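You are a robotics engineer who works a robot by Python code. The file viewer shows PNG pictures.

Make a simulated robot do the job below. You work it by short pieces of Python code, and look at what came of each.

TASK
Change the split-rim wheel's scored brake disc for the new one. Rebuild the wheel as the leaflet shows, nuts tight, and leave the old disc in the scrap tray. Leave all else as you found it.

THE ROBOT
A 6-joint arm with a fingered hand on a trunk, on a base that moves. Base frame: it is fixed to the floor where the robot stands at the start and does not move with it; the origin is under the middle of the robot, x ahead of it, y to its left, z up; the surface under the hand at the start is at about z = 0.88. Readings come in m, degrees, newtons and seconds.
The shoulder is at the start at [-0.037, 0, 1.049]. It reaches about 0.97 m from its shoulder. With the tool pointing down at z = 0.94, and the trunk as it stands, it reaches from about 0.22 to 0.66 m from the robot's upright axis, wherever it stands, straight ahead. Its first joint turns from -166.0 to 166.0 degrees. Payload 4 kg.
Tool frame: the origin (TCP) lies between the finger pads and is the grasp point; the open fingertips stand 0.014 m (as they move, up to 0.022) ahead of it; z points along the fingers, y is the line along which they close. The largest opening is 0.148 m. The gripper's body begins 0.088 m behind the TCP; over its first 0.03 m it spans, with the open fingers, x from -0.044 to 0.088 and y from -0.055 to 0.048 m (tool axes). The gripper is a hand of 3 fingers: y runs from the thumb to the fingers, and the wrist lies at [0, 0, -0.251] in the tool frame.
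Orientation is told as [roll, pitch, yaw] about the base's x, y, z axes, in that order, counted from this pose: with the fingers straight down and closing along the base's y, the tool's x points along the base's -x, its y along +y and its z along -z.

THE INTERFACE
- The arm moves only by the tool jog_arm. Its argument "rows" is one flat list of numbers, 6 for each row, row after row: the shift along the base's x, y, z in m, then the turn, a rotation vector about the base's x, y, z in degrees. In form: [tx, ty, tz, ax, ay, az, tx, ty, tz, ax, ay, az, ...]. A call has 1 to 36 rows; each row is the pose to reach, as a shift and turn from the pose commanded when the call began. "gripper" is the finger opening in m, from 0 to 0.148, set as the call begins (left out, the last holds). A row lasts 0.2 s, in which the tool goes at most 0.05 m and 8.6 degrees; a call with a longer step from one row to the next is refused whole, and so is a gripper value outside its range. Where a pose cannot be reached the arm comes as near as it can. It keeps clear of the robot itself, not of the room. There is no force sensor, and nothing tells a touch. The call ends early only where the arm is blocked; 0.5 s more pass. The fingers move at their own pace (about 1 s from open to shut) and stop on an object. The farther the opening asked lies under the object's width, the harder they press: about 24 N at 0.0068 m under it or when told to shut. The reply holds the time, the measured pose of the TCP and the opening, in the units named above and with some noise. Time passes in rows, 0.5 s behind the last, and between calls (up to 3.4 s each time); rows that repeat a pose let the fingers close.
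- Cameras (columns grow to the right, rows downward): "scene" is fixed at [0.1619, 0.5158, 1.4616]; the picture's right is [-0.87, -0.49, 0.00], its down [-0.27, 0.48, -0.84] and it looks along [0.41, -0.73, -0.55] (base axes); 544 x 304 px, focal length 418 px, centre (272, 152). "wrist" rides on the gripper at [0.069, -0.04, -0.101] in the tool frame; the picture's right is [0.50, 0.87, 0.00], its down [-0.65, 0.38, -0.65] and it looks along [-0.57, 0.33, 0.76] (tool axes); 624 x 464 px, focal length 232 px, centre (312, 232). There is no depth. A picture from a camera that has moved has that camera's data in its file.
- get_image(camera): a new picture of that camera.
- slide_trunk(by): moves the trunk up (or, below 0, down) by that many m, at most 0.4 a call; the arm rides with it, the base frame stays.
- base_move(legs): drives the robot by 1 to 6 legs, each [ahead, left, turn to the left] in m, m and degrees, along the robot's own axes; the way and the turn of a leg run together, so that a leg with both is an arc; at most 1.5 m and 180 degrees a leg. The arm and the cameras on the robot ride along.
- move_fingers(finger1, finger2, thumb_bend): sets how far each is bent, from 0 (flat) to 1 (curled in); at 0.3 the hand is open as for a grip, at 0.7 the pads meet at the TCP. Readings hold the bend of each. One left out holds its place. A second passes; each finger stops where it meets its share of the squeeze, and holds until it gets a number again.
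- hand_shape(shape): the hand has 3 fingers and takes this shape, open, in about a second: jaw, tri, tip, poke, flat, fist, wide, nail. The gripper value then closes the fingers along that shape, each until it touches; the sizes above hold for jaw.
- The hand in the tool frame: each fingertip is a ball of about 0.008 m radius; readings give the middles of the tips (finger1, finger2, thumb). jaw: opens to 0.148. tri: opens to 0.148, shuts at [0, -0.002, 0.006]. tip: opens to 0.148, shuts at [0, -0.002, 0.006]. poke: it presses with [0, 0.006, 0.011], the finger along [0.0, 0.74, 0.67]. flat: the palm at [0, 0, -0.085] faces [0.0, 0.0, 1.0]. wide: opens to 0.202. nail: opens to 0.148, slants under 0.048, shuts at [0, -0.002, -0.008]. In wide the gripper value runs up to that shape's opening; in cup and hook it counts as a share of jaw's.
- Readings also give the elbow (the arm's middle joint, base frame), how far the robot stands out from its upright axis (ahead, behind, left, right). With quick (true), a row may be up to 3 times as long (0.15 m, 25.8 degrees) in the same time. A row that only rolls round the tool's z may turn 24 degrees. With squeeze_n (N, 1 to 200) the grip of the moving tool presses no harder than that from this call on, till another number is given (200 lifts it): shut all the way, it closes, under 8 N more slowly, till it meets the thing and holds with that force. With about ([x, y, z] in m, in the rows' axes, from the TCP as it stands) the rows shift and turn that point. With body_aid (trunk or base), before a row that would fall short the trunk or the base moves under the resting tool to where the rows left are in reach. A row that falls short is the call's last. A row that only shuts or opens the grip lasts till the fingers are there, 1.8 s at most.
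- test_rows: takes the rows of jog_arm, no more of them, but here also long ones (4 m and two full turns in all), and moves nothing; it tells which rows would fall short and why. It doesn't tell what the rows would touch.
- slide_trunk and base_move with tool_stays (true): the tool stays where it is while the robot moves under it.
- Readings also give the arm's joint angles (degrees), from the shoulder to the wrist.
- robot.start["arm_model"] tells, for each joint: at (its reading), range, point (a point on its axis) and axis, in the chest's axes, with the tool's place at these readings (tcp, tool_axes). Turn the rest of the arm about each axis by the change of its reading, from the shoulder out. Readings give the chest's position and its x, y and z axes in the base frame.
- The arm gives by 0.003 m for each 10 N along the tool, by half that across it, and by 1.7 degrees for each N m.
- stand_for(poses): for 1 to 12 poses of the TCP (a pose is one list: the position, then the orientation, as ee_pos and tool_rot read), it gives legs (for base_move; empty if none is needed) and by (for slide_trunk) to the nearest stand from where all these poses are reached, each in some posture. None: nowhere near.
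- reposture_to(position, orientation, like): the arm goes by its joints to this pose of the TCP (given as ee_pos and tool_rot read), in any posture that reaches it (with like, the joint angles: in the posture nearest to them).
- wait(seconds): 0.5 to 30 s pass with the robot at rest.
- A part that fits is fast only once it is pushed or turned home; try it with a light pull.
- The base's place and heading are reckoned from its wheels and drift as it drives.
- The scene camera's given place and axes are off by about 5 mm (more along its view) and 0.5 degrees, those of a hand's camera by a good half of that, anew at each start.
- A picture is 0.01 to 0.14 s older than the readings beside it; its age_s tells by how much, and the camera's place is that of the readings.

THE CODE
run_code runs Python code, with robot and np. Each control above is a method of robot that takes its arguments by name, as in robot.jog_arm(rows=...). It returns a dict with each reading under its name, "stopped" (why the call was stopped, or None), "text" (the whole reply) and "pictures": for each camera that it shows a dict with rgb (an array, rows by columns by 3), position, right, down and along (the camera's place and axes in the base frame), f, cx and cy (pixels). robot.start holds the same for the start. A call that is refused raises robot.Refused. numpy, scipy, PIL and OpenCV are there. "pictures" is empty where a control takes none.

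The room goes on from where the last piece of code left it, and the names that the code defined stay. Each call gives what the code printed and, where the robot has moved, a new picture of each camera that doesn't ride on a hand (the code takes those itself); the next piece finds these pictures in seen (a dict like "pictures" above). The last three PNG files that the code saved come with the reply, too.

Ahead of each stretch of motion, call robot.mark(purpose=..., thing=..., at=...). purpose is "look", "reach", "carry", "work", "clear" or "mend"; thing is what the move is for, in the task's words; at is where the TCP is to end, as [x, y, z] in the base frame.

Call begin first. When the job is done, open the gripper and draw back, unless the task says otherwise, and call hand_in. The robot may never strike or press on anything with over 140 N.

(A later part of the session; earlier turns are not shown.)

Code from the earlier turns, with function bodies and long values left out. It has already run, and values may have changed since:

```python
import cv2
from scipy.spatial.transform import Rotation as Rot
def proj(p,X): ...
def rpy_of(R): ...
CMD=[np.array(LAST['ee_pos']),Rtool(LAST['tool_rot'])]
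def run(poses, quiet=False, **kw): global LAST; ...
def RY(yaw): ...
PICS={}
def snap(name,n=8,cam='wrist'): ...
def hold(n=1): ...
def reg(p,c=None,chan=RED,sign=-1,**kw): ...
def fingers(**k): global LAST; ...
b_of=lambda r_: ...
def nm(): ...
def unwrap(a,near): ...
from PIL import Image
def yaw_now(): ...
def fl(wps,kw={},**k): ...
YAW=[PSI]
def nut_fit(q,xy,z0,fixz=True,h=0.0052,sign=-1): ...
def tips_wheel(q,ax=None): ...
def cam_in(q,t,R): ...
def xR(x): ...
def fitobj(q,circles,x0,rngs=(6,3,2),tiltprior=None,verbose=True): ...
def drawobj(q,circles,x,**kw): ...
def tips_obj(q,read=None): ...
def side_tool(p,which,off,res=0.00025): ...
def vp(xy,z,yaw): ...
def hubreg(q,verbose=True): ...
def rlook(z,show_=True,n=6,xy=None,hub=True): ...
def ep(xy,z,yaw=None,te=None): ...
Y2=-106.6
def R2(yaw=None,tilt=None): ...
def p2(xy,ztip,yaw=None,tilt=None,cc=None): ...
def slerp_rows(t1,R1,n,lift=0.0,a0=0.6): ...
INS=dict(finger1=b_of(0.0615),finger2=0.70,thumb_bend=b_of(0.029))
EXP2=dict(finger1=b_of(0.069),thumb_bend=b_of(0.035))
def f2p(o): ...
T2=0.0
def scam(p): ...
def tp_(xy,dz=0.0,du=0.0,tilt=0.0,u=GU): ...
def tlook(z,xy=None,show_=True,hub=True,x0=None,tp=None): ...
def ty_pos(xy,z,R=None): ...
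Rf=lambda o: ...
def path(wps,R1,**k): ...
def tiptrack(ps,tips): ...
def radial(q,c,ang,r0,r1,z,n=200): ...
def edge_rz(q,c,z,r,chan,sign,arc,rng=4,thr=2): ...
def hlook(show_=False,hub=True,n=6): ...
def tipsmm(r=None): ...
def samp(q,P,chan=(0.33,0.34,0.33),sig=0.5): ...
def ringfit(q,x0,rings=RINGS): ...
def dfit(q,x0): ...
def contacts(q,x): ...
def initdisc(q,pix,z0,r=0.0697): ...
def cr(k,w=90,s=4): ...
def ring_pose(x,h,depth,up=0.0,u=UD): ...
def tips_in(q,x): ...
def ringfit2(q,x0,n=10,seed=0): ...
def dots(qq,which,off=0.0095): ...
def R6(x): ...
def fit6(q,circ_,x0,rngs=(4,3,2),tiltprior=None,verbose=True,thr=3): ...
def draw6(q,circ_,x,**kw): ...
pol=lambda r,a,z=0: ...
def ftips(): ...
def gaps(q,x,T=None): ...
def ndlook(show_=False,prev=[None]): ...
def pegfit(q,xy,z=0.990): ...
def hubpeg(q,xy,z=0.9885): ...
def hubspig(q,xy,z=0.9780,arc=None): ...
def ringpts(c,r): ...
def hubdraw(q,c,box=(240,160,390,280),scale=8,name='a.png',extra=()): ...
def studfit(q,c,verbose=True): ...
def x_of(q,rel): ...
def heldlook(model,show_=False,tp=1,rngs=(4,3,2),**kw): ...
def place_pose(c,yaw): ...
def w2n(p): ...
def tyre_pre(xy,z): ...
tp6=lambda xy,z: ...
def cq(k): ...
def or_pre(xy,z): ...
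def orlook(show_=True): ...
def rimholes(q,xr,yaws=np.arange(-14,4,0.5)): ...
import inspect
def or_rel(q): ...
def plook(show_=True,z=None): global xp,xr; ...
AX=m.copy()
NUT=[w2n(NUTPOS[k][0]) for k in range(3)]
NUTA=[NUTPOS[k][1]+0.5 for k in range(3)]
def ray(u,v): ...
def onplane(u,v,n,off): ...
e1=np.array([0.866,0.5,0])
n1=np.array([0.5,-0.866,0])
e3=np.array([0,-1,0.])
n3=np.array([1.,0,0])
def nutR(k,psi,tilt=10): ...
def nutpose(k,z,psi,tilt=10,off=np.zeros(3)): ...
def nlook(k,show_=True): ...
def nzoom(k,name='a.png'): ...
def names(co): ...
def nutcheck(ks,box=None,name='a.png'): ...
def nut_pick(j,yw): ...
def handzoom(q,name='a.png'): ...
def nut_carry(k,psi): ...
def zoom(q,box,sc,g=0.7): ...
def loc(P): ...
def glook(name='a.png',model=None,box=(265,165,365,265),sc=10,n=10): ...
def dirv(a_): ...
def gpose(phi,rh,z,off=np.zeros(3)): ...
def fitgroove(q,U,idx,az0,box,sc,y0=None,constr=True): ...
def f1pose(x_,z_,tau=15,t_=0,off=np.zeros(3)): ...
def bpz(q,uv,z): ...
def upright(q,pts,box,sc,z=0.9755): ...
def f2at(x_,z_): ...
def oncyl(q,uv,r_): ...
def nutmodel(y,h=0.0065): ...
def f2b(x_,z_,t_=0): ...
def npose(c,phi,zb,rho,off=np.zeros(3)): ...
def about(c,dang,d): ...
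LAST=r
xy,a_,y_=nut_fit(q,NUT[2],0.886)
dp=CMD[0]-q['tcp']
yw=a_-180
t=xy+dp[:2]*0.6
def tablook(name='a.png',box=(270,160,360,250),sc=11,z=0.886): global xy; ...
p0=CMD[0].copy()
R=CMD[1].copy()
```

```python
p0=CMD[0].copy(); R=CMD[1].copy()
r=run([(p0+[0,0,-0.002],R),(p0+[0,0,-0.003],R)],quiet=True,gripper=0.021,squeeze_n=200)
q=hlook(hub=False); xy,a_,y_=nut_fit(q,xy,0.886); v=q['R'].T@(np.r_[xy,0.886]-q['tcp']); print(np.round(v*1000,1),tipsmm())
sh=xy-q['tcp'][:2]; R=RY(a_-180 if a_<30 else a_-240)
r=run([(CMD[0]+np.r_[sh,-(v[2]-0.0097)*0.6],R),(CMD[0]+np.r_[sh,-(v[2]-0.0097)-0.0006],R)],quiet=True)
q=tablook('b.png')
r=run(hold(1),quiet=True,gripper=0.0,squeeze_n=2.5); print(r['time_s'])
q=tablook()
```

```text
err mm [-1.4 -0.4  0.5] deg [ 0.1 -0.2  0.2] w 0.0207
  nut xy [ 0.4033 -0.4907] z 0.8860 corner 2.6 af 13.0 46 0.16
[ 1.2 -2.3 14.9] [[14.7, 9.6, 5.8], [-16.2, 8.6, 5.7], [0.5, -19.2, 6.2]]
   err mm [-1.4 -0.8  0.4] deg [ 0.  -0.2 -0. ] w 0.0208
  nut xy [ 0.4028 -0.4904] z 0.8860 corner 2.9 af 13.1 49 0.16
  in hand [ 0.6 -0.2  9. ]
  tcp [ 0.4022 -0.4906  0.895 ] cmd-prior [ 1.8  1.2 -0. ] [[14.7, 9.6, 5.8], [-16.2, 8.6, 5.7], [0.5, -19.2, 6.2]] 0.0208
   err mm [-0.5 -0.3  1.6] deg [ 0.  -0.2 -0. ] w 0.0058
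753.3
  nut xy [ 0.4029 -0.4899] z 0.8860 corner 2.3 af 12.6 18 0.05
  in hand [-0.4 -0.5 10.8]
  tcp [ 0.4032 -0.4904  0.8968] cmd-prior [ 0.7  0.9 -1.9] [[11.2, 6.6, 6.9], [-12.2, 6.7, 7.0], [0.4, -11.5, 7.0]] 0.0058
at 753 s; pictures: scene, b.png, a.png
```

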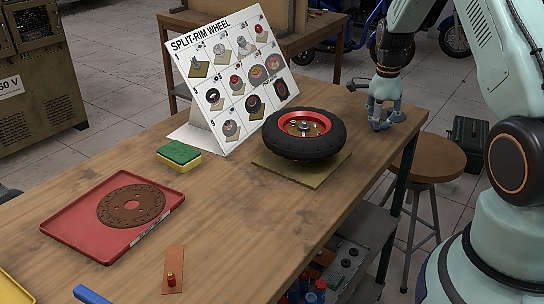

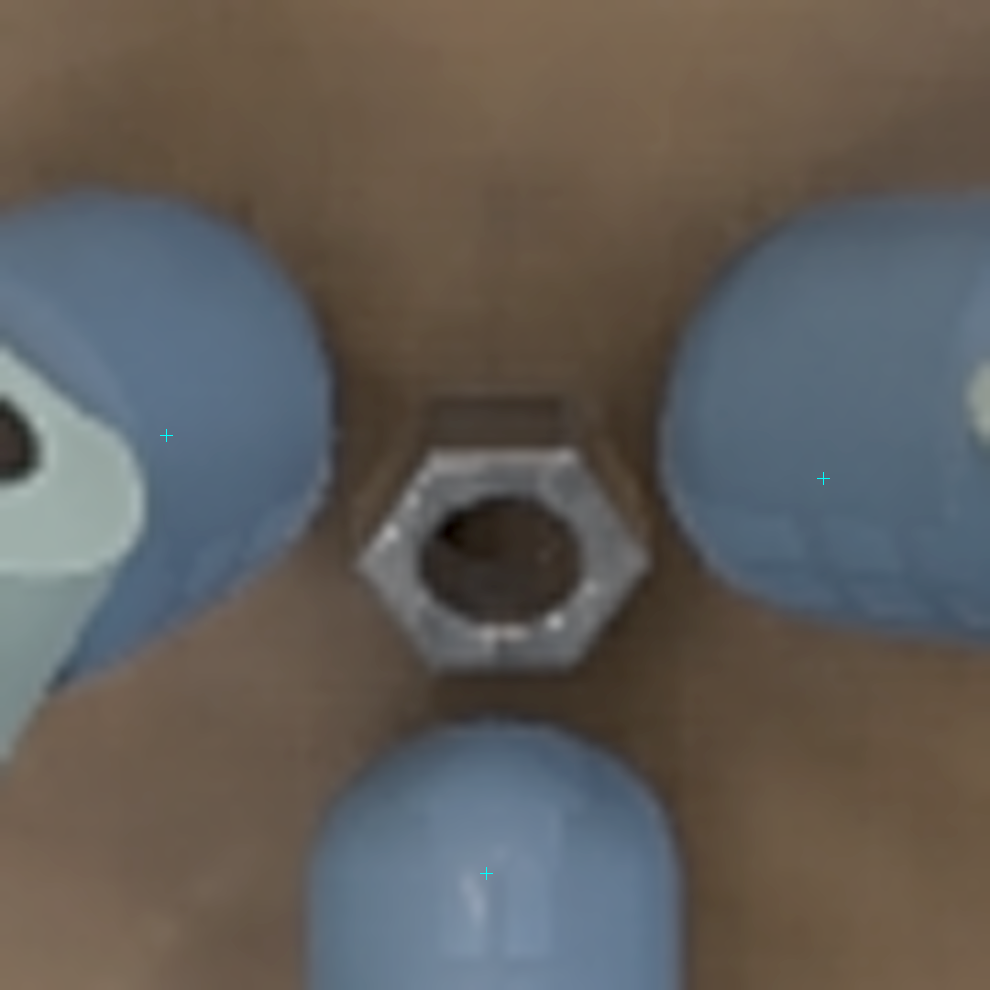

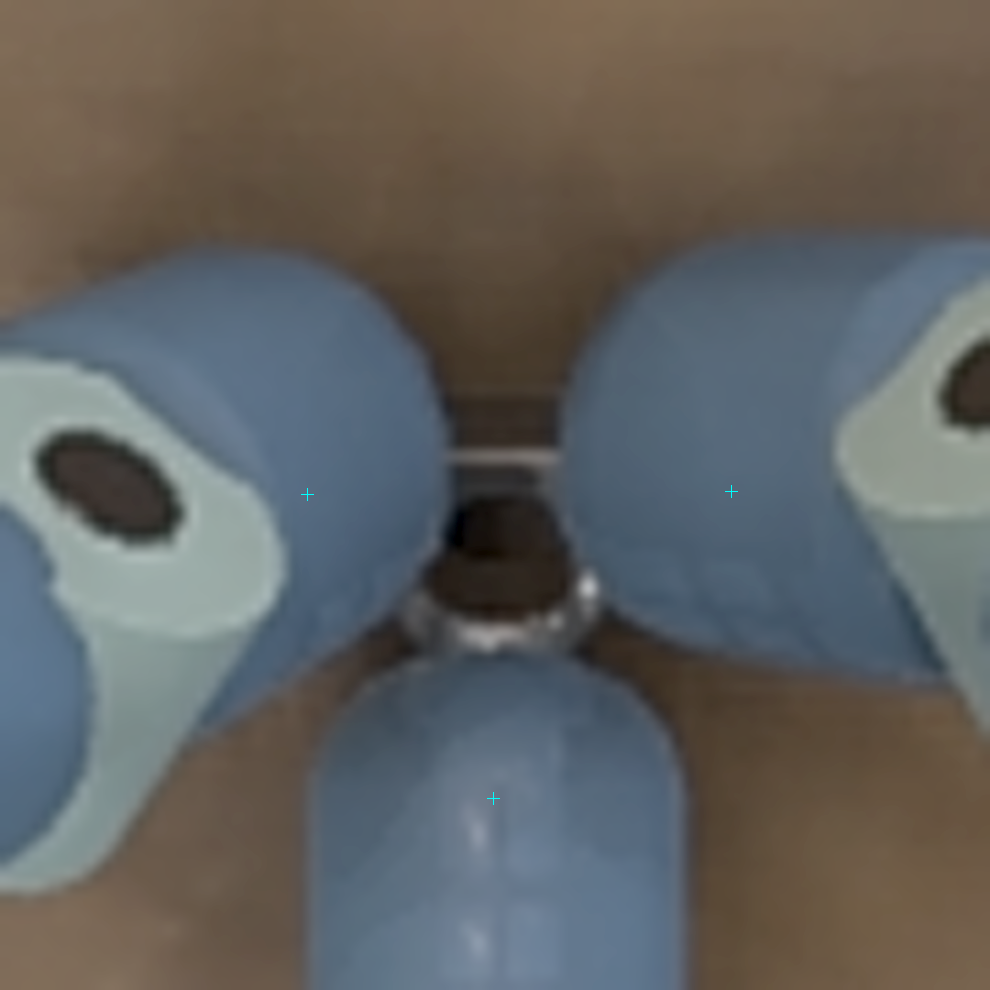

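```python
import linecache,re
keys=sorted([k_ for k_ in linecache.cache if re.fullmatch(r'code\d+',k_)],key=lambda s_:int(s_[4:]))
print(len(keys),keys[:3],keys[-3:])
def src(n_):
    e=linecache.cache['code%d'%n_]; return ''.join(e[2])
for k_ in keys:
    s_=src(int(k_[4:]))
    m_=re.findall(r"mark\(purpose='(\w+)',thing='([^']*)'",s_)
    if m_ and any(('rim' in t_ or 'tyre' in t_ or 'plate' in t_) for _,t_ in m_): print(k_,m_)
```

```text
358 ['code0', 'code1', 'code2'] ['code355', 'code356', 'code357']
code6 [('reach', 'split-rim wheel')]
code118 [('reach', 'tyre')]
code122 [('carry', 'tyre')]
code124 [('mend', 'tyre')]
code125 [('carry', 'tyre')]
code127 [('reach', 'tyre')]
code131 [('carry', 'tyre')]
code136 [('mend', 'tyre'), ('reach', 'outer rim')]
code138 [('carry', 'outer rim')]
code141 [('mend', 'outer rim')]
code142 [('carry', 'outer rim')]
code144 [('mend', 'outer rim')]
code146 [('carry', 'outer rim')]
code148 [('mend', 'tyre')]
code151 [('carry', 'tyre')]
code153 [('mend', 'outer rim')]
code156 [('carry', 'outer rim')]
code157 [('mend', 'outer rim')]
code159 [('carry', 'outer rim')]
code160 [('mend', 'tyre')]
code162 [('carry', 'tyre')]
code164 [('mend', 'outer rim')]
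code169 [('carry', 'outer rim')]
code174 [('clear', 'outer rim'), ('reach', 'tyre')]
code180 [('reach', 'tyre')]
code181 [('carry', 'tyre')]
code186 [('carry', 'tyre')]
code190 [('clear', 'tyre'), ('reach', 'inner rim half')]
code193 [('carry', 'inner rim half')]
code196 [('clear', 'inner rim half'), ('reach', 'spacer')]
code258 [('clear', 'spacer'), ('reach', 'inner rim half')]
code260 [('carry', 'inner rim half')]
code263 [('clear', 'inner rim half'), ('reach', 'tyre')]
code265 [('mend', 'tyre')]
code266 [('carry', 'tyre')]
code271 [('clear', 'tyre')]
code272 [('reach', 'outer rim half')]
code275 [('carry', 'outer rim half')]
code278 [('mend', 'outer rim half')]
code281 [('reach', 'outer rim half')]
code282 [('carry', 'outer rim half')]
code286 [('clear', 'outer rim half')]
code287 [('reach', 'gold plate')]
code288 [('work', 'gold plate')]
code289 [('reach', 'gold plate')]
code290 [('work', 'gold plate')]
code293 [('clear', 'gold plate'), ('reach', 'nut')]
at 753 s; pictures: none, as the robot has not moved
```

```python
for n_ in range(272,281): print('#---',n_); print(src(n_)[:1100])
for k_,p_ in PICS.items():
    r_0=p_.get('read') or {}
    if 'time_s' in r_0 and r_0.get('bend') and 0.44<np.mean(r_0['bend'])<0.52 and r_0['time_s']<700 and abs(r_0['ee_pos'][1]+0.33)<0.13:
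        print(k_,r_0['time_s'],r_0['ee_pos'],r_0['tool_rot'],r_0['bend'],r_0['shape'],tipsmm(r_0))
```

```text
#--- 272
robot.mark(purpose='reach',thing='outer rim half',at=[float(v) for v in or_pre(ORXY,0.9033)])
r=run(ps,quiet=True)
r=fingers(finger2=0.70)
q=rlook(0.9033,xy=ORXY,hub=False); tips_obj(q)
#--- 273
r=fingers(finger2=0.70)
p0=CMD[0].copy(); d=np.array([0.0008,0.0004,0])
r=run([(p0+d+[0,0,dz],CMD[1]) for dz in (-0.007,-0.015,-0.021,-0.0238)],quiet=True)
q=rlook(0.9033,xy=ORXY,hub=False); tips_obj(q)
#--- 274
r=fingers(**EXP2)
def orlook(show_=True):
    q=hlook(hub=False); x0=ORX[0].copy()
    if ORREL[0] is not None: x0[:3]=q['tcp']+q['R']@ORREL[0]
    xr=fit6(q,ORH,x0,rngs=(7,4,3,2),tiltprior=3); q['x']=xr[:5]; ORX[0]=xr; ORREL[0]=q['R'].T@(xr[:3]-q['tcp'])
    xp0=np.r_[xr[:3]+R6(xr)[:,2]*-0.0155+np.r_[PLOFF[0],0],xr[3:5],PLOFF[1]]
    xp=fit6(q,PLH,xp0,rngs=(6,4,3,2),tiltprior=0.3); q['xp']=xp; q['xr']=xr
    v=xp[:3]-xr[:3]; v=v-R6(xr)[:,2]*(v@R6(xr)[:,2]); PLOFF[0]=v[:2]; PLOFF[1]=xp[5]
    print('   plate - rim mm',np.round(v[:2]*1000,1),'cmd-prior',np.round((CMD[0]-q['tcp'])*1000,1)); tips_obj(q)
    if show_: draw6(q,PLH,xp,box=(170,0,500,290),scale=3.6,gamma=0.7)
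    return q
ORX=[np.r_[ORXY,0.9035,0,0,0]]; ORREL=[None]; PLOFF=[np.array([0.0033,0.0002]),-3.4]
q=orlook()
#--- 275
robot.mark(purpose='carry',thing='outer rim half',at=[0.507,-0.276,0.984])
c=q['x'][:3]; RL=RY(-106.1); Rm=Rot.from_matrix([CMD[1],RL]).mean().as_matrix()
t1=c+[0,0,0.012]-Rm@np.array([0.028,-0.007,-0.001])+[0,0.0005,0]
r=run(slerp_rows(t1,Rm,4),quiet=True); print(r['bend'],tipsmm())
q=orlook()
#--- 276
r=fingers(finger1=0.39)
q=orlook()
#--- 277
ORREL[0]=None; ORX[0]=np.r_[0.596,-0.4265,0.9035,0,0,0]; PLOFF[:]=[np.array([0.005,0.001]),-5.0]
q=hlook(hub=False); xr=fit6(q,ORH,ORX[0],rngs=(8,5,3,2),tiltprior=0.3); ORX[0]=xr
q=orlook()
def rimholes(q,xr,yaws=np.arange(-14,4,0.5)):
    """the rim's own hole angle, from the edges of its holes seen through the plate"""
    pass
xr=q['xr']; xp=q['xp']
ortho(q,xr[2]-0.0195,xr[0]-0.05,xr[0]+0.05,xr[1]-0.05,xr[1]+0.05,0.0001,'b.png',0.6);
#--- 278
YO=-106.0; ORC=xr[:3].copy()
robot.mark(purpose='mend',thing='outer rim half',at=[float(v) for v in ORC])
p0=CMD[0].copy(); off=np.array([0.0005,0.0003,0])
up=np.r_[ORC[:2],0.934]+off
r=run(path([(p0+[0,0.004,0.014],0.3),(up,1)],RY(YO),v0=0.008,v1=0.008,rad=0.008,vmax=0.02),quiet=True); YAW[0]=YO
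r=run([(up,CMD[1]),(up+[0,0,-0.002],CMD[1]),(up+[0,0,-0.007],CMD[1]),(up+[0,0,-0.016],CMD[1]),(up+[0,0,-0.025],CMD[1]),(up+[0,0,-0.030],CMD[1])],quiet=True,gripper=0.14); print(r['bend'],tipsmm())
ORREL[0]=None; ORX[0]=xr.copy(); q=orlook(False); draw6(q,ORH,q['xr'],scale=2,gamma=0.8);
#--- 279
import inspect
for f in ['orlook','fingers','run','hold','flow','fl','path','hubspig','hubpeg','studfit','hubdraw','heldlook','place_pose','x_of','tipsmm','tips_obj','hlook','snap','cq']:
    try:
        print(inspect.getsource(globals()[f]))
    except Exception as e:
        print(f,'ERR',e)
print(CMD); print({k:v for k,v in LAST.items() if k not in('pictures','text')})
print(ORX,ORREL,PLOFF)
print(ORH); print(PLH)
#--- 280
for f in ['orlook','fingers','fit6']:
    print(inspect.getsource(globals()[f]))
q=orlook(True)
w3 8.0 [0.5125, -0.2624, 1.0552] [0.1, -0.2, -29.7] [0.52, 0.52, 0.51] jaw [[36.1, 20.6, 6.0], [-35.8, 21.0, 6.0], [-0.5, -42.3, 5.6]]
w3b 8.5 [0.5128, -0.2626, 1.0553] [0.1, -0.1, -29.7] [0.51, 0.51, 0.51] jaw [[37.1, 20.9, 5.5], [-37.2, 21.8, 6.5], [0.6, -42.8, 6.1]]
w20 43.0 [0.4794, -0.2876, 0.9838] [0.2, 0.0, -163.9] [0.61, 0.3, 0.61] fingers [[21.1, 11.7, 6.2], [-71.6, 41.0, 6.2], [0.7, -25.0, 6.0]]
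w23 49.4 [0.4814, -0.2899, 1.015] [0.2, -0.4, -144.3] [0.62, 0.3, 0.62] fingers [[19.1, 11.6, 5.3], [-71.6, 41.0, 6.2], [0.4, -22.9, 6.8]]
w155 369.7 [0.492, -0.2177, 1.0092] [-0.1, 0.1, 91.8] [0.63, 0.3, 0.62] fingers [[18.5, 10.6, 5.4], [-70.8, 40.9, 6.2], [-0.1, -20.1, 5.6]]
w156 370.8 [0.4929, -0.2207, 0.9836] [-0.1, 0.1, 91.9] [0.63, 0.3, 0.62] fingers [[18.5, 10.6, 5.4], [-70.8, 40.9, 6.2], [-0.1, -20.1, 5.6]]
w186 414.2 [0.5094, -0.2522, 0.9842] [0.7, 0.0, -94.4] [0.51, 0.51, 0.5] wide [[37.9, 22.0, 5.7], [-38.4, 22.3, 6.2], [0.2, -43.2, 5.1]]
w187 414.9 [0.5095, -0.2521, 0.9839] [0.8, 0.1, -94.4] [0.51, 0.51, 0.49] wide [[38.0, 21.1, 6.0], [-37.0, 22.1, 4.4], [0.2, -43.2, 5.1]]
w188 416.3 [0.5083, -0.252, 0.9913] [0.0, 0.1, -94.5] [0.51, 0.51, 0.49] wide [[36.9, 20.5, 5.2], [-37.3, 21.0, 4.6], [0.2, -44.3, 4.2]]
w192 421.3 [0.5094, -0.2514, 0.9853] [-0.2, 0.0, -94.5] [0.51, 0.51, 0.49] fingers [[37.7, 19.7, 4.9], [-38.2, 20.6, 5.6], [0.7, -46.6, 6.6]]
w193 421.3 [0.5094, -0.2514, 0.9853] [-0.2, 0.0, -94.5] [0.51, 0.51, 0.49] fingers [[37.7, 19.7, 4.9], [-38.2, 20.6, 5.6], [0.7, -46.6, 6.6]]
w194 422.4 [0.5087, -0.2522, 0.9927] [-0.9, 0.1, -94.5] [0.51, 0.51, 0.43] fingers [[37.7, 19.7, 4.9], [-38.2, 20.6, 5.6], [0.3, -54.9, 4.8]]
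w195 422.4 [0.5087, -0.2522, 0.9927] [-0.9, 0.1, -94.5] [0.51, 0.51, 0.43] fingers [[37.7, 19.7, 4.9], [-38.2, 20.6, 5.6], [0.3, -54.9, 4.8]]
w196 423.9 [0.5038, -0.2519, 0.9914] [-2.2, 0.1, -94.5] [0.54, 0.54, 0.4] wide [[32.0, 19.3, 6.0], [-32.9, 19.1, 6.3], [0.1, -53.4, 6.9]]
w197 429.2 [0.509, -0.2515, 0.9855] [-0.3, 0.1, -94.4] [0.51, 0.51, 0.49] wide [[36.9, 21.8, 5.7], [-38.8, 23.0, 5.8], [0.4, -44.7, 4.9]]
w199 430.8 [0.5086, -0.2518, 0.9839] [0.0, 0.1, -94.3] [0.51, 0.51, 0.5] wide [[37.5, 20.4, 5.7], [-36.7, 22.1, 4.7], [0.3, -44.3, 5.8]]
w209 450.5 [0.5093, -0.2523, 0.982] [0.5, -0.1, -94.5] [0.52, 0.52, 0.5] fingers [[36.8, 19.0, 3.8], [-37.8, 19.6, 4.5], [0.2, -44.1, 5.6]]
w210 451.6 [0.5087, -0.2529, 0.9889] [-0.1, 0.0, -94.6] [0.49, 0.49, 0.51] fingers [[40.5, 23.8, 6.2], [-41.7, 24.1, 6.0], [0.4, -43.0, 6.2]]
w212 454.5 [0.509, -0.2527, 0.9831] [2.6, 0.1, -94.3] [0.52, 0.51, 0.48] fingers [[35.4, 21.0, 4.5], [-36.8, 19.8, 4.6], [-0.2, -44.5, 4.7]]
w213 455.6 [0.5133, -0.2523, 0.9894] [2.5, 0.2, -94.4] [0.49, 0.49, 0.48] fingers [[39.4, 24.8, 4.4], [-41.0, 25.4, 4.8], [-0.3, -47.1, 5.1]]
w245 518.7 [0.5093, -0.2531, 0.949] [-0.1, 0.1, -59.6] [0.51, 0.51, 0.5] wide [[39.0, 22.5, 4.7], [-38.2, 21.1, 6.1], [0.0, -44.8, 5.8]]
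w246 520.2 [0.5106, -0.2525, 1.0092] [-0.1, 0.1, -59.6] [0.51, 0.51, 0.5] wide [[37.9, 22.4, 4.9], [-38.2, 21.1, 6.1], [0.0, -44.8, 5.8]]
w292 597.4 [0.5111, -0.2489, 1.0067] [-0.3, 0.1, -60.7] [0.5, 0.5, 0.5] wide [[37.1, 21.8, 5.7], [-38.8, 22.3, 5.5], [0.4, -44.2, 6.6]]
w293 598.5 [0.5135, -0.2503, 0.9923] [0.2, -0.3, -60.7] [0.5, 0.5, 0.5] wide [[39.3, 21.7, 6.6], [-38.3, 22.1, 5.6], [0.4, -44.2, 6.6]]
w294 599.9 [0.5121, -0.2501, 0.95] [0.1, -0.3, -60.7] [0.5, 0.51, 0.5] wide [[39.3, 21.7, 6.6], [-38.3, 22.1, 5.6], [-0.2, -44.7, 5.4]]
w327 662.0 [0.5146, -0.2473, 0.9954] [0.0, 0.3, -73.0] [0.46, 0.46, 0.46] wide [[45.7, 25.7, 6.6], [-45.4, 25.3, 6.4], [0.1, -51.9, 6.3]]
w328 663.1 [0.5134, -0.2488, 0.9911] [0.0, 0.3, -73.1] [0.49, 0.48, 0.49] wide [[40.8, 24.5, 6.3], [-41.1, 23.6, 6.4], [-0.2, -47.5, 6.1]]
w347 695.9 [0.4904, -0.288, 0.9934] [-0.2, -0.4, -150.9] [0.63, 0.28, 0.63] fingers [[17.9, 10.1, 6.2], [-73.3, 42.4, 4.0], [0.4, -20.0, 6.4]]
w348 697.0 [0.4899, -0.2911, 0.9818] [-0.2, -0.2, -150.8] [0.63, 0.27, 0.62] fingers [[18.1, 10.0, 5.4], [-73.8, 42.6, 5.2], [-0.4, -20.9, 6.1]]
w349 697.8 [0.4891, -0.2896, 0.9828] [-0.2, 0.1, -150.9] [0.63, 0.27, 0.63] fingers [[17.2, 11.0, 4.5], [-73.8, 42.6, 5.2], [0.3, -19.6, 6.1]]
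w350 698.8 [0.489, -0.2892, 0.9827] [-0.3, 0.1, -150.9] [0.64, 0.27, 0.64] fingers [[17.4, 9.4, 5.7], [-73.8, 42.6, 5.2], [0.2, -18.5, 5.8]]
at 753 s; pictures: none, as the robot has not moved
```

```python
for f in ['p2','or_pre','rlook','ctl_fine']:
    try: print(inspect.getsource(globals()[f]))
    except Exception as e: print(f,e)
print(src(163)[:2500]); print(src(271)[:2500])
print('Y2',Y2,'T2',T2,EXP2,INS)
for k_,p_ in PICS.items():
    r_0=p_.get('read') or {}
    if 'time_s' in r_0 and r_0.get('bend') and r_0['bend'][1]>0.6 and r_0['bend'][0]<0.45:
        print(k_,r_0['time_s'],r_0['ee_pos'],r_0['tool_rot'],r_0['bend'],tipsmm(r_0))
```

```text
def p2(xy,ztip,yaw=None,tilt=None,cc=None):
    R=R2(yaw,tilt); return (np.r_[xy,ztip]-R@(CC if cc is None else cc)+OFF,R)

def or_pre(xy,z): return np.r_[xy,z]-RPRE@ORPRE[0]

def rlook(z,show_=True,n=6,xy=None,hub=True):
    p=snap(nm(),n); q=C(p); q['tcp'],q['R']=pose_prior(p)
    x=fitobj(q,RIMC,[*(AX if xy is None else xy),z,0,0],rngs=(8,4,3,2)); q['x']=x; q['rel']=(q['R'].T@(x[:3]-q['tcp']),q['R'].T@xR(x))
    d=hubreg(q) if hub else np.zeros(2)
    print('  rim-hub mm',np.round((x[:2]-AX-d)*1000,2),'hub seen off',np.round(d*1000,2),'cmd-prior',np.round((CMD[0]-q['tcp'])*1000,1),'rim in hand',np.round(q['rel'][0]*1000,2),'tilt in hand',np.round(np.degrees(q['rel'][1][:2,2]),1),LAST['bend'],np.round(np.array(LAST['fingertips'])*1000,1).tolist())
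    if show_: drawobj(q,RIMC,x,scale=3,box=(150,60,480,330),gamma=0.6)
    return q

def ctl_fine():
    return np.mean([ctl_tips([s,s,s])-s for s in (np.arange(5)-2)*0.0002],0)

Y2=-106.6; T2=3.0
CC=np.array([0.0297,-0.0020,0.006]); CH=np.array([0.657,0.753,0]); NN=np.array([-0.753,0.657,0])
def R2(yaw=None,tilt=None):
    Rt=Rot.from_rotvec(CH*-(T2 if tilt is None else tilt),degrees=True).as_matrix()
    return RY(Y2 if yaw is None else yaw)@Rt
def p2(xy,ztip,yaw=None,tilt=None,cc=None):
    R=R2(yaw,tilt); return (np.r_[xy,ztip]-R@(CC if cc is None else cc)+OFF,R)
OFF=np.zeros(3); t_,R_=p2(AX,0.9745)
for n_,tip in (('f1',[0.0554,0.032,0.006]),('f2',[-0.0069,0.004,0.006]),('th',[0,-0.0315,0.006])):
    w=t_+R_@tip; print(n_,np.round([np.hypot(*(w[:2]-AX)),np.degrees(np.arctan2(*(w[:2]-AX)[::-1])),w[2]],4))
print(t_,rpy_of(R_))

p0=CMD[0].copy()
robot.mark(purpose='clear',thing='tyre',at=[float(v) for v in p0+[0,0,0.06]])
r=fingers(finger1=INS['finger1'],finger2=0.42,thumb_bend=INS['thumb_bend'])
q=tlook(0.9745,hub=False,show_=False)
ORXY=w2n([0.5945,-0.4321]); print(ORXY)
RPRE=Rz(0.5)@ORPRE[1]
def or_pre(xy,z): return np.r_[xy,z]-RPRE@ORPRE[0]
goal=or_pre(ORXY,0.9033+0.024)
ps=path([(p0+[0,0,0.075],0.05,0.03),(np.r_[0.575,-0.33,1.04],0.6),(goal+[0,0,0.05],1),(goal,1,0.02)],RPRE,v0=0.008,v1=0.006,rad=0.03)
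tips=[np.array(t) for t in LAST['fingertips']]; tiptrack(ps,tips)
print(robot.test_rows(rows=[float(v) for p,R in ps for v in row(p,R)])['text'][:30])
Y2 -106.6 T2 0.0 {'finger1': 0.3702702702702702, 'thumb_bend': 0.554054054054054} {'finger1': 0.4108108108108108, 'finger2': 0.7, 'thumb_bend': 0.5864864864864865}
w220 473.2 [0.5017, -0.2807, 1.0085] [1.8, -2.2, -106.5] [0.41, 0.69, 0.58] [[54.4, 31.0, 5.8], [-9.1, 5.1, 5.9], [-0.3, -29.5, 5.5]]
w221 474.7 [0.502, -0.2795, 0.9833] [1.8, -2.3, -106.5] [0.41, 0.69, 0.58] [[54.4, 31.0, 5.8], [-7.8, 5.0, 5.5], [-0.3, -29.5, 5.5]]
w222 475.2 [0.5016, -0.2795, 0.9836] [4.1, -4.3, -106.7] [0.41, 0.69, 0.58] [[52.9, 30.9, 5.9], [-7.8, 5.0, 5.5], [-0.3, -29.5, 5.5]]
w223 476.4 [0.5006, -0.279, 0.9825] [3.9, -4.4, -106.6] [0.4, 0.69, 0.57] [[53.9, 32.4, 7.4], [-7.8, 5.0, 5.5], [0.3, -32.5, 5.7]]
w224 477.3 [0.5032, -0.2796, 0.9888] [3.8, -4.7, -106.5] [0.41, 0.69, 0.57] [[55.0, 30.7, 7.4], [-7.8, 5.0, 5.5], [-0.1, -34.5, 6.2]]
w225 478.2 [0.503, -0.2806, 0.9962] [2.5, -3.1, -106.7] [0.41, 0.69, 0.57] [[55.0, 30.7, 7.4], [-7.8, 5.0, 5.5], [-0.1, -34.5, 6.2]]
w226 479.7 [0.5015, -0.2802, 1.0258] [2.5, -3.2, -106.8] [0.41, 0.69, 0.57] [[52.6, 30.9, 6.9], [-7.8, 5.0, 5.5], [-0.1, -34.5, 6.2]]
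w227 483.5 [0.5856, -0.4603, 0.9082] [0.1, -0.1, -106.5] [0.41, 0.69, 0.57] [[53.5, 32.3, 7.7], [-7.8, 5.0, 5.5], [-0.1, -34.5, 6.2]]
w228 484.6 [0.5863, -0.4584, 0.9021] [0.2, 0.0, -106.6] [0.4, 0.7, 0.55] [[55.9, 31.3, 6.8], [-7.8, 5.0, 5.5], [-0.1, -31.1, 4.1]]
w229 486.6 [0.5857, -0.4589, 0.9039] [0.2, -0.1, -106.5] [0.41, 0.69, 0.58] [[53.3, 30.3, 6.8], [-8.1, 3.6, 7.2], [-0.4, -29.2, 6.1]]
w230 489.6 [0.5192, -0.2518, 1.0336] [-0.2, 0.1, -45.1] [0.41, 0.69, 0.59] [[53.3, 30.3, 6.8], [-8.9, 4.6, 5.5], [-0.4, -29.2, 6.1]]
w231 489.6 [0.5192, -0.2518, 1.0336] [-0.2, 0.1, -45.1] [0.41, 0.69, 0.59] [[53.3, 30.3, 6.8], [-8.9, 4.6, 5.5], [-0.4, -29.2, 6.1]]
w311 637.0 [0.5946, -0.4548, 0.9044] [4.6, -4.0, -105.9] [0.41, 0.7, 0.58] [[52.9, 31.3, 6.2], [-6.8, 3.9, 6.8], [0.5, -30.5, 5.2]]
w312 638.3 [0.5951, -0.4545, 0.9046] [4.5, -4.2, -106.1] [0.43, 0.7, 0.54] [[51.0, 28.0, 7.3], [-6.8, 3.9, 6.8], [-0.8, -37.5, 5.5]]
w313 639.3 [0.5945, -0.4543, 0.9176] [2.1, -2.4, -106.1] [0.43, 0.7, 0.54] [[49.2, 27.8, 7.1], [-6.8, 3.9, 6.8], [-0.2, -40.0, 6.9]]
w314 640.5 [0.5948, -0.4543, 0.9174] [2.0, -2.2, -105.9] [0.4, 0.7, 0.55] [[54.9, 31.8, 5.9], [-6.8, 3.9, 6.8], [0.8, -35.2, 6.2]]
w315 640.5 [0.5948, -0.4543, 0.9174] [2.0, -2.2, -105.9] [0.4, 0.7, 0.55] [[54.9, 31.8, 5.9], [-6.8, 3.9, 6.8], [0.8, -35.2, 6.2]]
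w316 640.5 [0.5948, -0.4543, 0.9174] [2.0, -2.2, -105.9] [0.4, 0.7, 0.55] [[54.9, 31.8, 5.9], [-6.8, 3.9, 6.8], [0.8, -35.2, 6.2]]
at 753 s; pictures: none, as the robot has not moved
```

```python
NUT[2]=np.array([0.4029,-0.4901]); NUTA[2]=2.5
PHI=-183.0; uN=dirv(PHI); tN=dirv(PHI+90)
t,R=gpose(PHI,0.0125,0.999,np.array([-0.0003,0.0006,-0.0005]))
robot.mark(purpose='mend',thing='nut',at=[float(v) for v in gpose(PHI,-0.006,0.987)[0]])
p0=CMD[0].copy(); YAW[0]=unwrap(rpy_of(CMD[1])[2],-177)
r=fl([(p0+[0,0,0.02],YAW[0],0.015),(np.r_[p0[:2]+[0.005,0.01],1.03],YAW[0]-8),(np.r_[t[:2],1.035],PHI-28),(t,PHI-30,0.015)],kw=dict(gripper=0.052,squeeze_n=200),v0=0.006,v1=0.005,rad=0.04)
print(tipsmm())
q=glook(box=(285,195,345,255),sc=16,n=16)
```

```text
err mm [-0.7  0.3 -0.4] deg [-0.1 -0.1 -0.1] w 0.0537
   rows 14 t 756.6 pos [0.5012, -0.2463, 0.9981] rot [0.0, 0.1, 146.9] bend [0.56, 0.56, 0.56] q7 97.1
[[29.1, 17.2, 5.9], [-29.9, 17.1, 5.2], [-0.5, -33.8, 6.9]]
reg shift mm [-0.22  0.17 -0.48] tcp [ 0.5008 -0.2472  0.9971] n 72 res 0.09
  tips local [[-2.7, 29.6, 991.3], [48.4, -0.0, 991.9], [-2.6, -29.4, 990.2]] cmd-true [1.1 0.7 1.4] hand [ 13.9   0.1 997.1]
at 757 s; pictures: scene, a.png
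```

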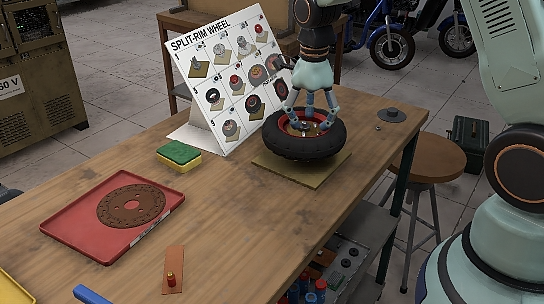

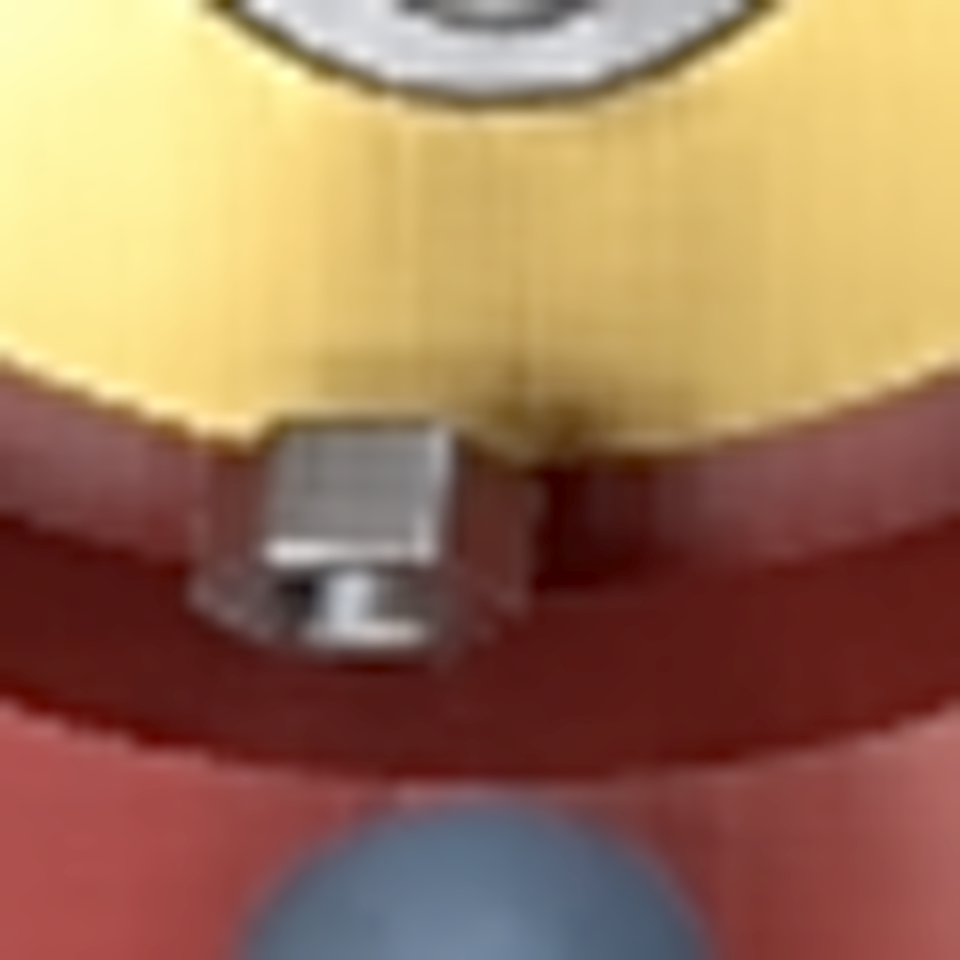

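```python
yN,Pm,AZN=fitgroove(q,[(528,605),(436,560),(266,556),(190,595),(453,425),(278,422),(270,645),(440,655)],[1,2,3,4,8,9,5,0],170,(285,195,345,255),16)
PHI=AZN-360; uN=dirv(PHI); tN=dirv(PHI+90)
offg=np.array([0.0004,0.0006,0.0006])
def f2c(x_,z_): return gpose(PHI,(x_-34.5)*1e-3,(z_+5.5)*1e-3,offg)
r=run([f2c(46,988.5),f2c(44.8,984.5)],quiet=True)
q=glook(box=(285,205,345,265),sc=16,n=6,name='b.png',model=Pm)
```

```text
cost 0.6369665329506305 r 0.042719782072305486 az 170.19366028937586 z 0.9688585839239425 tilt 31.645887281940894 toward 172.65149903362314
[[49.6, 4.4, 968.3], [43.8, 7.5, 971.8], [38.6, 3.2, 975.1], [39.3, -4.2, 974.9], [45.1, -7.4, 971.4], [50.3, -3.1, 968.1], [46.2, 4.2, 962.8], [40.4, 7.4, 966.3], [35.2, 3.1, 969.6], [35.8, -4.4, 969.4], [41.7, -7.5, 965.9], [46.8, -3.2, 962.6]]
   err mm [-2.  -0.1  0.3] deg [ 0.1 -0.1 -0.2] w 0.0537
reg shift mm [ 0.44 -0.69 -0.55] tcp [ 0.5033 -0.2467  0.9897] n 73 res 0.1
  tips local [[-5.1, 30.3, 983.8], [45.9, 0.6, 984.5], [-5.1, -28.6, 982.8]] cmd-true [1.6 1.2 0.9] hand [ 11.4   0.8 989.7]
at 757 s; pictures: scene, a.png, b.png
```

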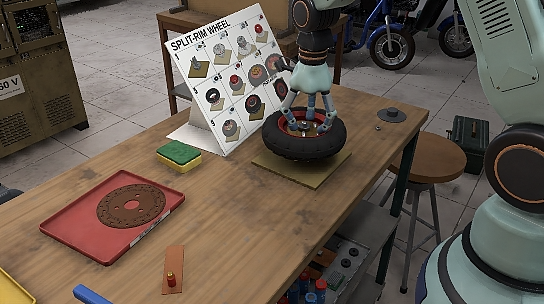

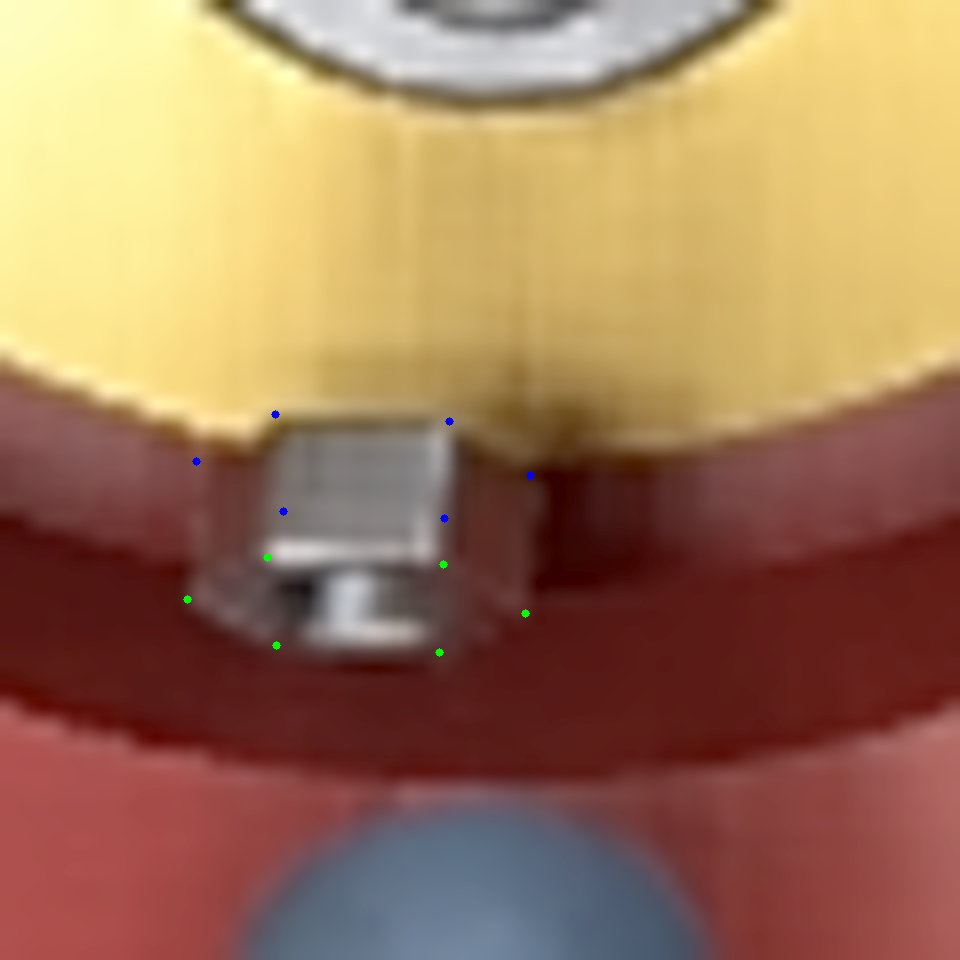

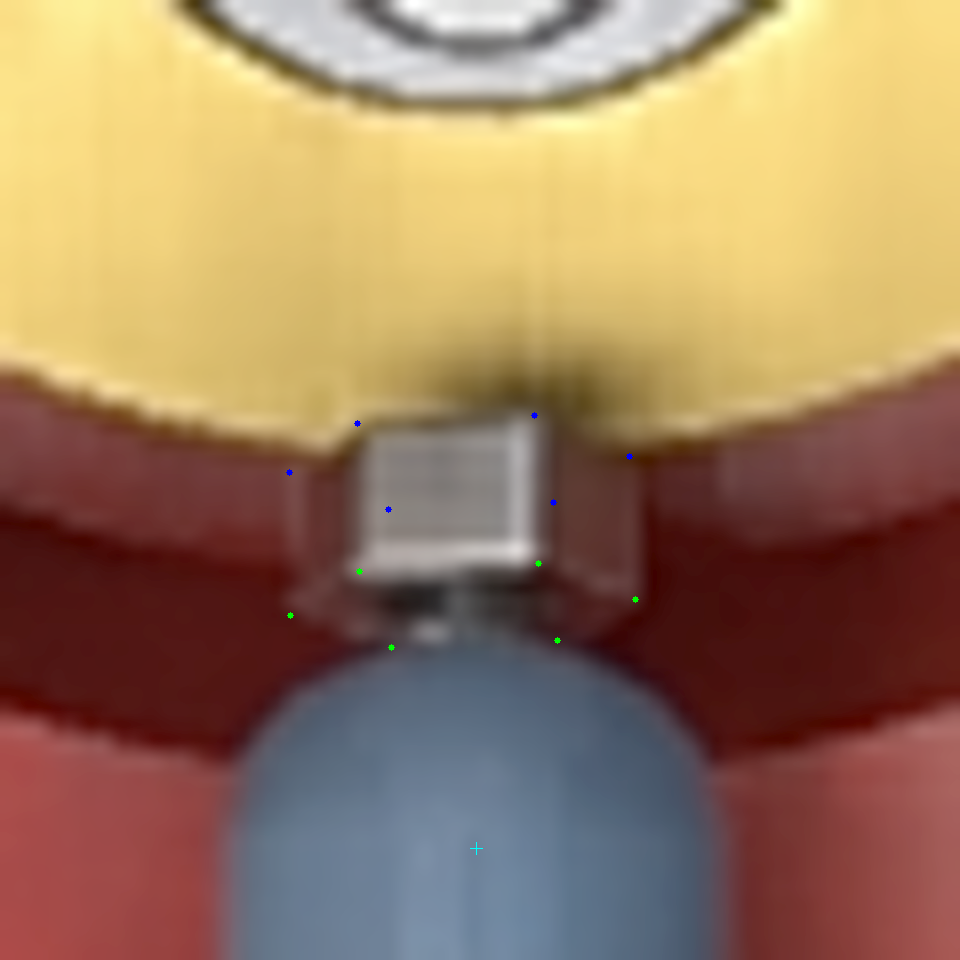

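```python
offg=np.array([0.0006,0.0008,0.0004])
r=run([f2c(x_,z_) for x_,z_ in ((43.6,982),(41.5,980.8),(39.3,980.3),(36.5,980.2),(33,980.2),(29.5,980.3),(27,980.8),(27,985),(27.5,991),(34,997))],quiet=True); print(tipsmm())
q=glook(box=(275,180,355,260),sc=12,n=8)
```

```text
err mm [-0.4 -0.7  0.8] deg [ 0.1 -0.2 -0.1] w 0.0531
[[29.1, 17.2, 5.9], [-28.8, 16.6, 5.9], [-0.5, -33.8, 6.9]]
reg shift mm [ 0.03 -0.1  -0.83] tcp [ 0.5153 -0.2486  1.0036] n 69 res 0.15
  tips local [[-17.2, 30.1, 997.7], [32.6, 0.5, 997.6], [-17.2, -28.9, 996.8]] cmd-true [ 0.5  1.4 -0.7] hand [  -0.7    0.6 1003.6]
at 760 s; pictures: scene, a.png
```

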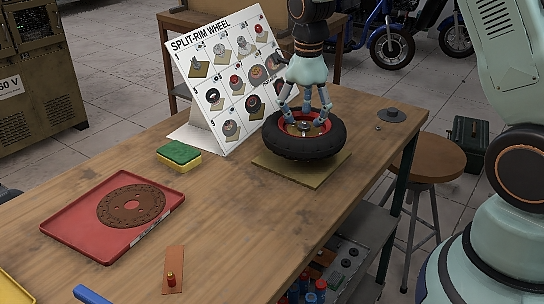

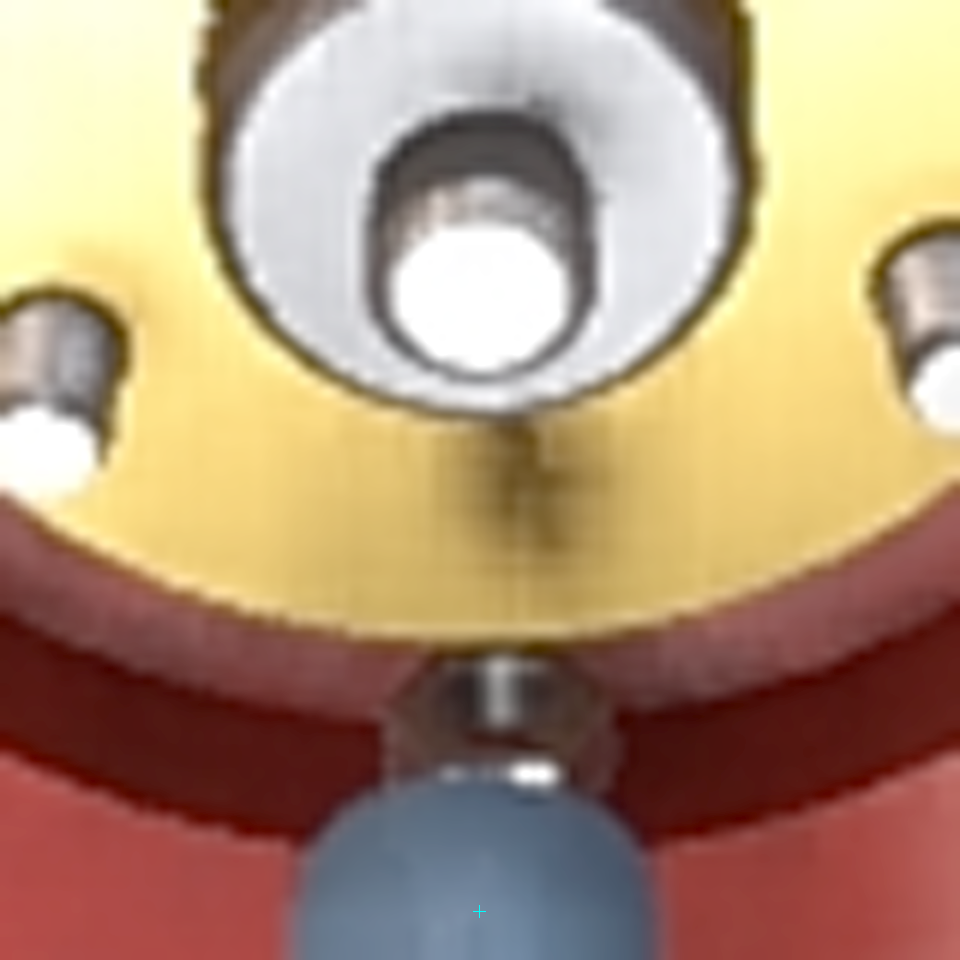

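```python
for nm_,uv,tip in (('f1 rho75',(977/2,297/2),(75,5.8)),('f1 rho52',(447,162),(52,6.6)),('f1 rho24',(775/2,367/2),(24,5.9)),('f1 rho14',(371.6,191),(13.7,3.8)),('f1 nail',(250+1018/8,170+215/8),(12.2,-9))):
    P_=onplane(*uv,n1,0.0095); a_=(P_@e1*1000-tip[0],tip[1]-P_[2]*1000); print(nm_,np.round(a_,1),'incl %.0f'%np.degrees(np.arctan2(*a_)))
for nm_,uv,tip in (('th rho75',(297/2,298/2),(75.3,6.8)),('th rho52',(150+185/3.6,40+478/3.6),(52,6.3)),('th rho24',(511/2,390/2),(24,5.7)),('th rho17',(265,199),(17.5,3.8)),('th nail',(250+42/8,170+210/8),(12.4,-9))):
    P_=onplane(*uv,n3,0.0095); a_=(P_@e3*1000-tip[0],tip[1]-P_[2]*1000); print(nm_,np.round(a_,1),'incl %.0f'%np.degrees(np.arctan2(*a_)))
upright(q,[(500,770)],(275,180),12)
```

```text
f1 rho75 [ 1.2 22. ] incl 3
f1 rho52 [11.4 19.8] incl 30
f1 rho24 [16.6 15.5] incl 47
f1 rho14 [19.7 13.6] incl 55
f1 nail [22.5  6.6] incl 74
th rho75 [ 0.2 23.4] incl 1
th rho52 [ 5.  22.7] incl 12
th rho24 [11.3 20.5] incl 29
th rho17 [13.5 18.4] incl 36
th nail [22.8  6.7] incl 74
[ 43.    2.1 975.5]
at 760 s; pictures: none, as the robot has not moved
```

```python
PHI=PHI+2.3; uN=dirv(PHI); tN=dirv(PHI+90)
TT=np.array([0,-0.062,0.006])
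def thpose(x_,z_,t_=0,off=None):
    R=Rot.from_rotvec(np.radians(4)*tN).as_matrix()@RY(PHI+90)
    return np.r_[AX,z_*1e-3]+x_*1e-3*uN+t_*1e-3*tN-R@TT+(offg if off is None else off),R
offg=np.array([0.0,0.0006,0.0])
t,R=thpose(46,992); print(t,rpy_of(R),np.round(loc([t+R@np.array(v) for v in ([0.021,0.012,0.006],[-0.021,0.012,0.006],TT)]),1))
robot.mark(purpose='mend',thing='nut',at=[float(v) for v in thpose(33,982)[0]])
r=fingers(finger1=b_of(0.024),finger2=b_of(0.024),thumb_bend=b_of(0.062))
p0=CMD[0].copy()
ps=slerp_rows(t,R,7,lift=0.006)
r=run(ps,quiet=True,quick=True); YAW[0]=PHI+90; print(tipsmm())
def tlk(name='a.png',n=8,half=32,sc=15,model=None):
    p=snap(nm(),n); q=reg(p); T_=np.array([q['tcp']+q['R']@np.array(t_) for t_ in LAST['fingertips']])
    print('  tips local',np.round(loc(T_),1).tolist(),'cmd-true',np.round(loc(CMD[0])[0]-loc(q['tcp'])[0],1),LAST['bend'])
    u=proj(q,(np.r_[AX,0.972]+0.041*uN)[None])[0]; box=(int(u[0])-half,int(u[1])-half,int(u[0])+half,int(u[1])+half); im=zoom(q,box,sc); q['box']=box; q['sc']=sc
    if model is not None:
        for i,u in enumerate((proj(q,model)-box[:2])*sc): cv2.circle(im,tuple(np.round(u).astype(int)),3,(0,255,0) if i<6 else (0,0,255),-1)
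    for u in (proj(q,T_)-box[:2])*sc: cv2.drawMarker(im,tuple(np.round(u).astype(int)),(0,255,255),cv2.MARKER_CROSS,12)
    Image.fromarray(im).save(name); return q
def leaning(theta,xlow=43.5,t_=0):
    """model of the nut leaning at theta with its lower inner edge on the floor at xlow"""
    th_=np.radians(theta); a_=np.array([-np.cos(th_),np.sin(th_)]); n_=np.array([np.sin(th_),np.cos(th_)]); out=[]
    for h in (6.5,0):
        for al,tt in ((0,3.75),(6.5,7.5),(13,3.75),(13,-3.75),(6.5,-7.5),(0,-3.75)):
            xz=np.array([xlow,962.6])+al*a_+h*n_; out.append(np.r_[AX,xz[1]*1e-3]+xz[0]*1e-3*uN+(tt+t_)*1e-3*tN)
    return np.array(out)
q=tlk(model=leaning(90))
```

```text
[ 0.52999629 -0.24924324  1.00231029] [  4.           0.         -97.50633971] [[-27.7 -21.6 997.2]
 [-27.7  20.4 997.2]
 [ 46.1  -0.6 992. ]]
  fingers None [0.61, 0.61, 0.42] [[21.6, 11.6, 6.0], [-21.8, 12.1, 5.8], [0.2, -62.9, 6.3]] [0.5158, -0.2479, 1.0034]
   err mm [ 0.1 -0.5  0.6] deg [ 0.1 -0.1  0.3] w 0.064
[[21.6, 11.6, 6.0], [-21.8, 12.1, 5.8], [0.2, -62.9, 6.3]]
reg shift mm [ 0.64 -0.58  0.18] tcp [ 0.5314 -0.2509  1.0029] n 70 res 0.11
  tips local [[-28.8, -20.8, 997.8], [-29.6, 22.6, 997.9], [45.3, 1.0, 992.1]] cmd-true [ 1.6 -1.4 -0.6] [0.61, 0.61, 0.42]
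at 762 s; pictures: scene, a.png
```

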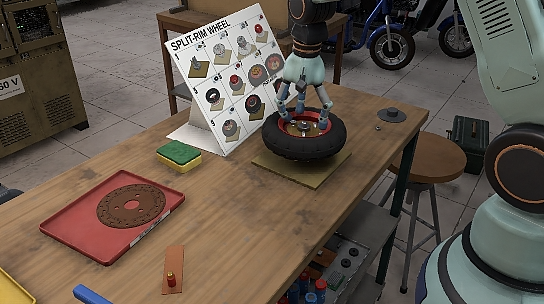

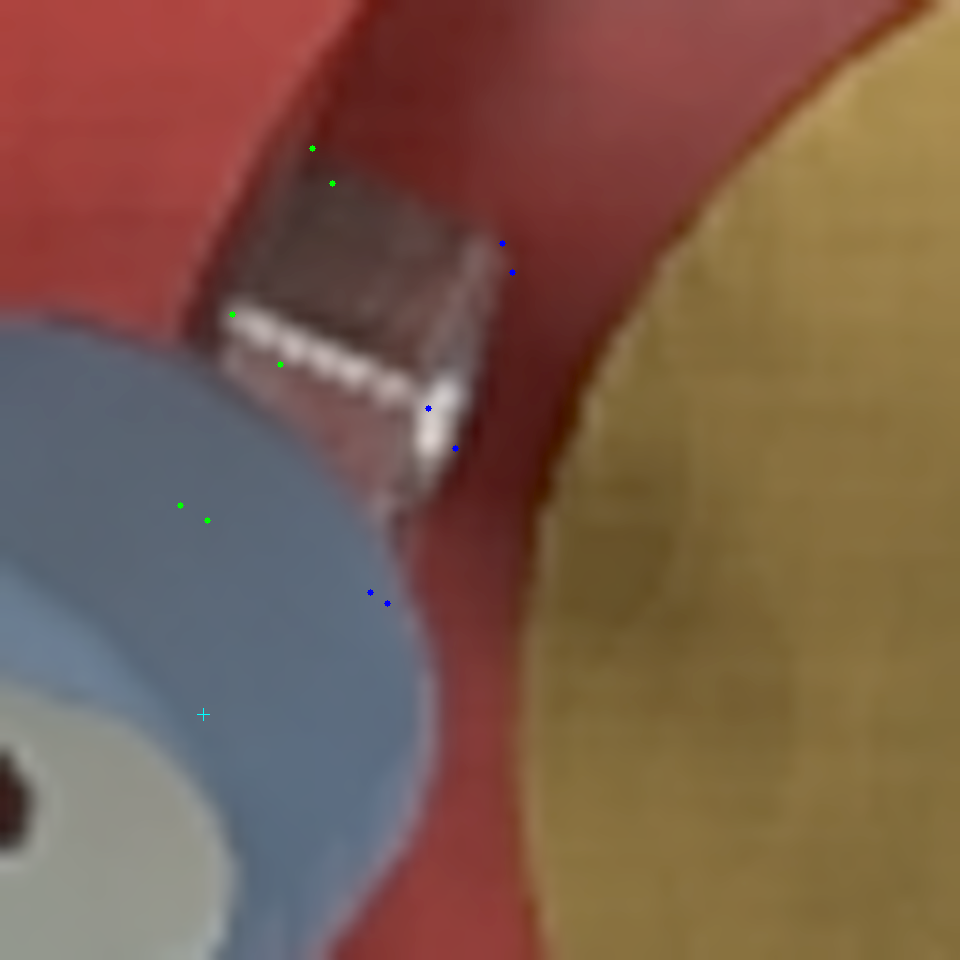

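```python
offg=offg-0.0008*tN+0.0004*uN
r=run([thpose(45.6,987),thpose(45.4,984.4)],quiet=True)
q=tlk('b.png',model=leaning(90))
r=run([thpose(44.2,983.6),thpose(42.5,983.6),thpose(40.7,983.8),thpose(39,984)],quiet=True)
q=tlk(model=leaning(56))
```

```text
err mm [ 0.3 -0.1 -0. ] deg [ 0.1 -0.   0.2] w 0.0639
reg shift mm [ 0.48 -0.19 -0.49] tcp [ 0.5311 -0.25    0.9947] n 69 res 0.13
  tips local [[-28.4, -21.7, 989.6], [-29.1, 21.7, 989.8], [45.8, 0.0, 984.0]] cmd-true [ 1.  -1.4 -0. ] [0.61, 0.61, 0.42]
   err mm [-0.3  0.8  0.9] deg [ 0.1 -0.   0.2] w 0.0639
reg shift mm [ 0.93 -0.15 -0.6 ] tcp [ 0.5375 -0.2497  0.9948] n 70 res 0.13
  tips local [[-34.8, -22.8, 989.7], [-35.4, 20.6, 989.8], [39.5, -1.2, 984.1]] cmd-true [ 0.9 -0.3 -0.5] [0.61, 0.61, 0.42]
at 764 s; pictures: scene, b.png, a.png
```

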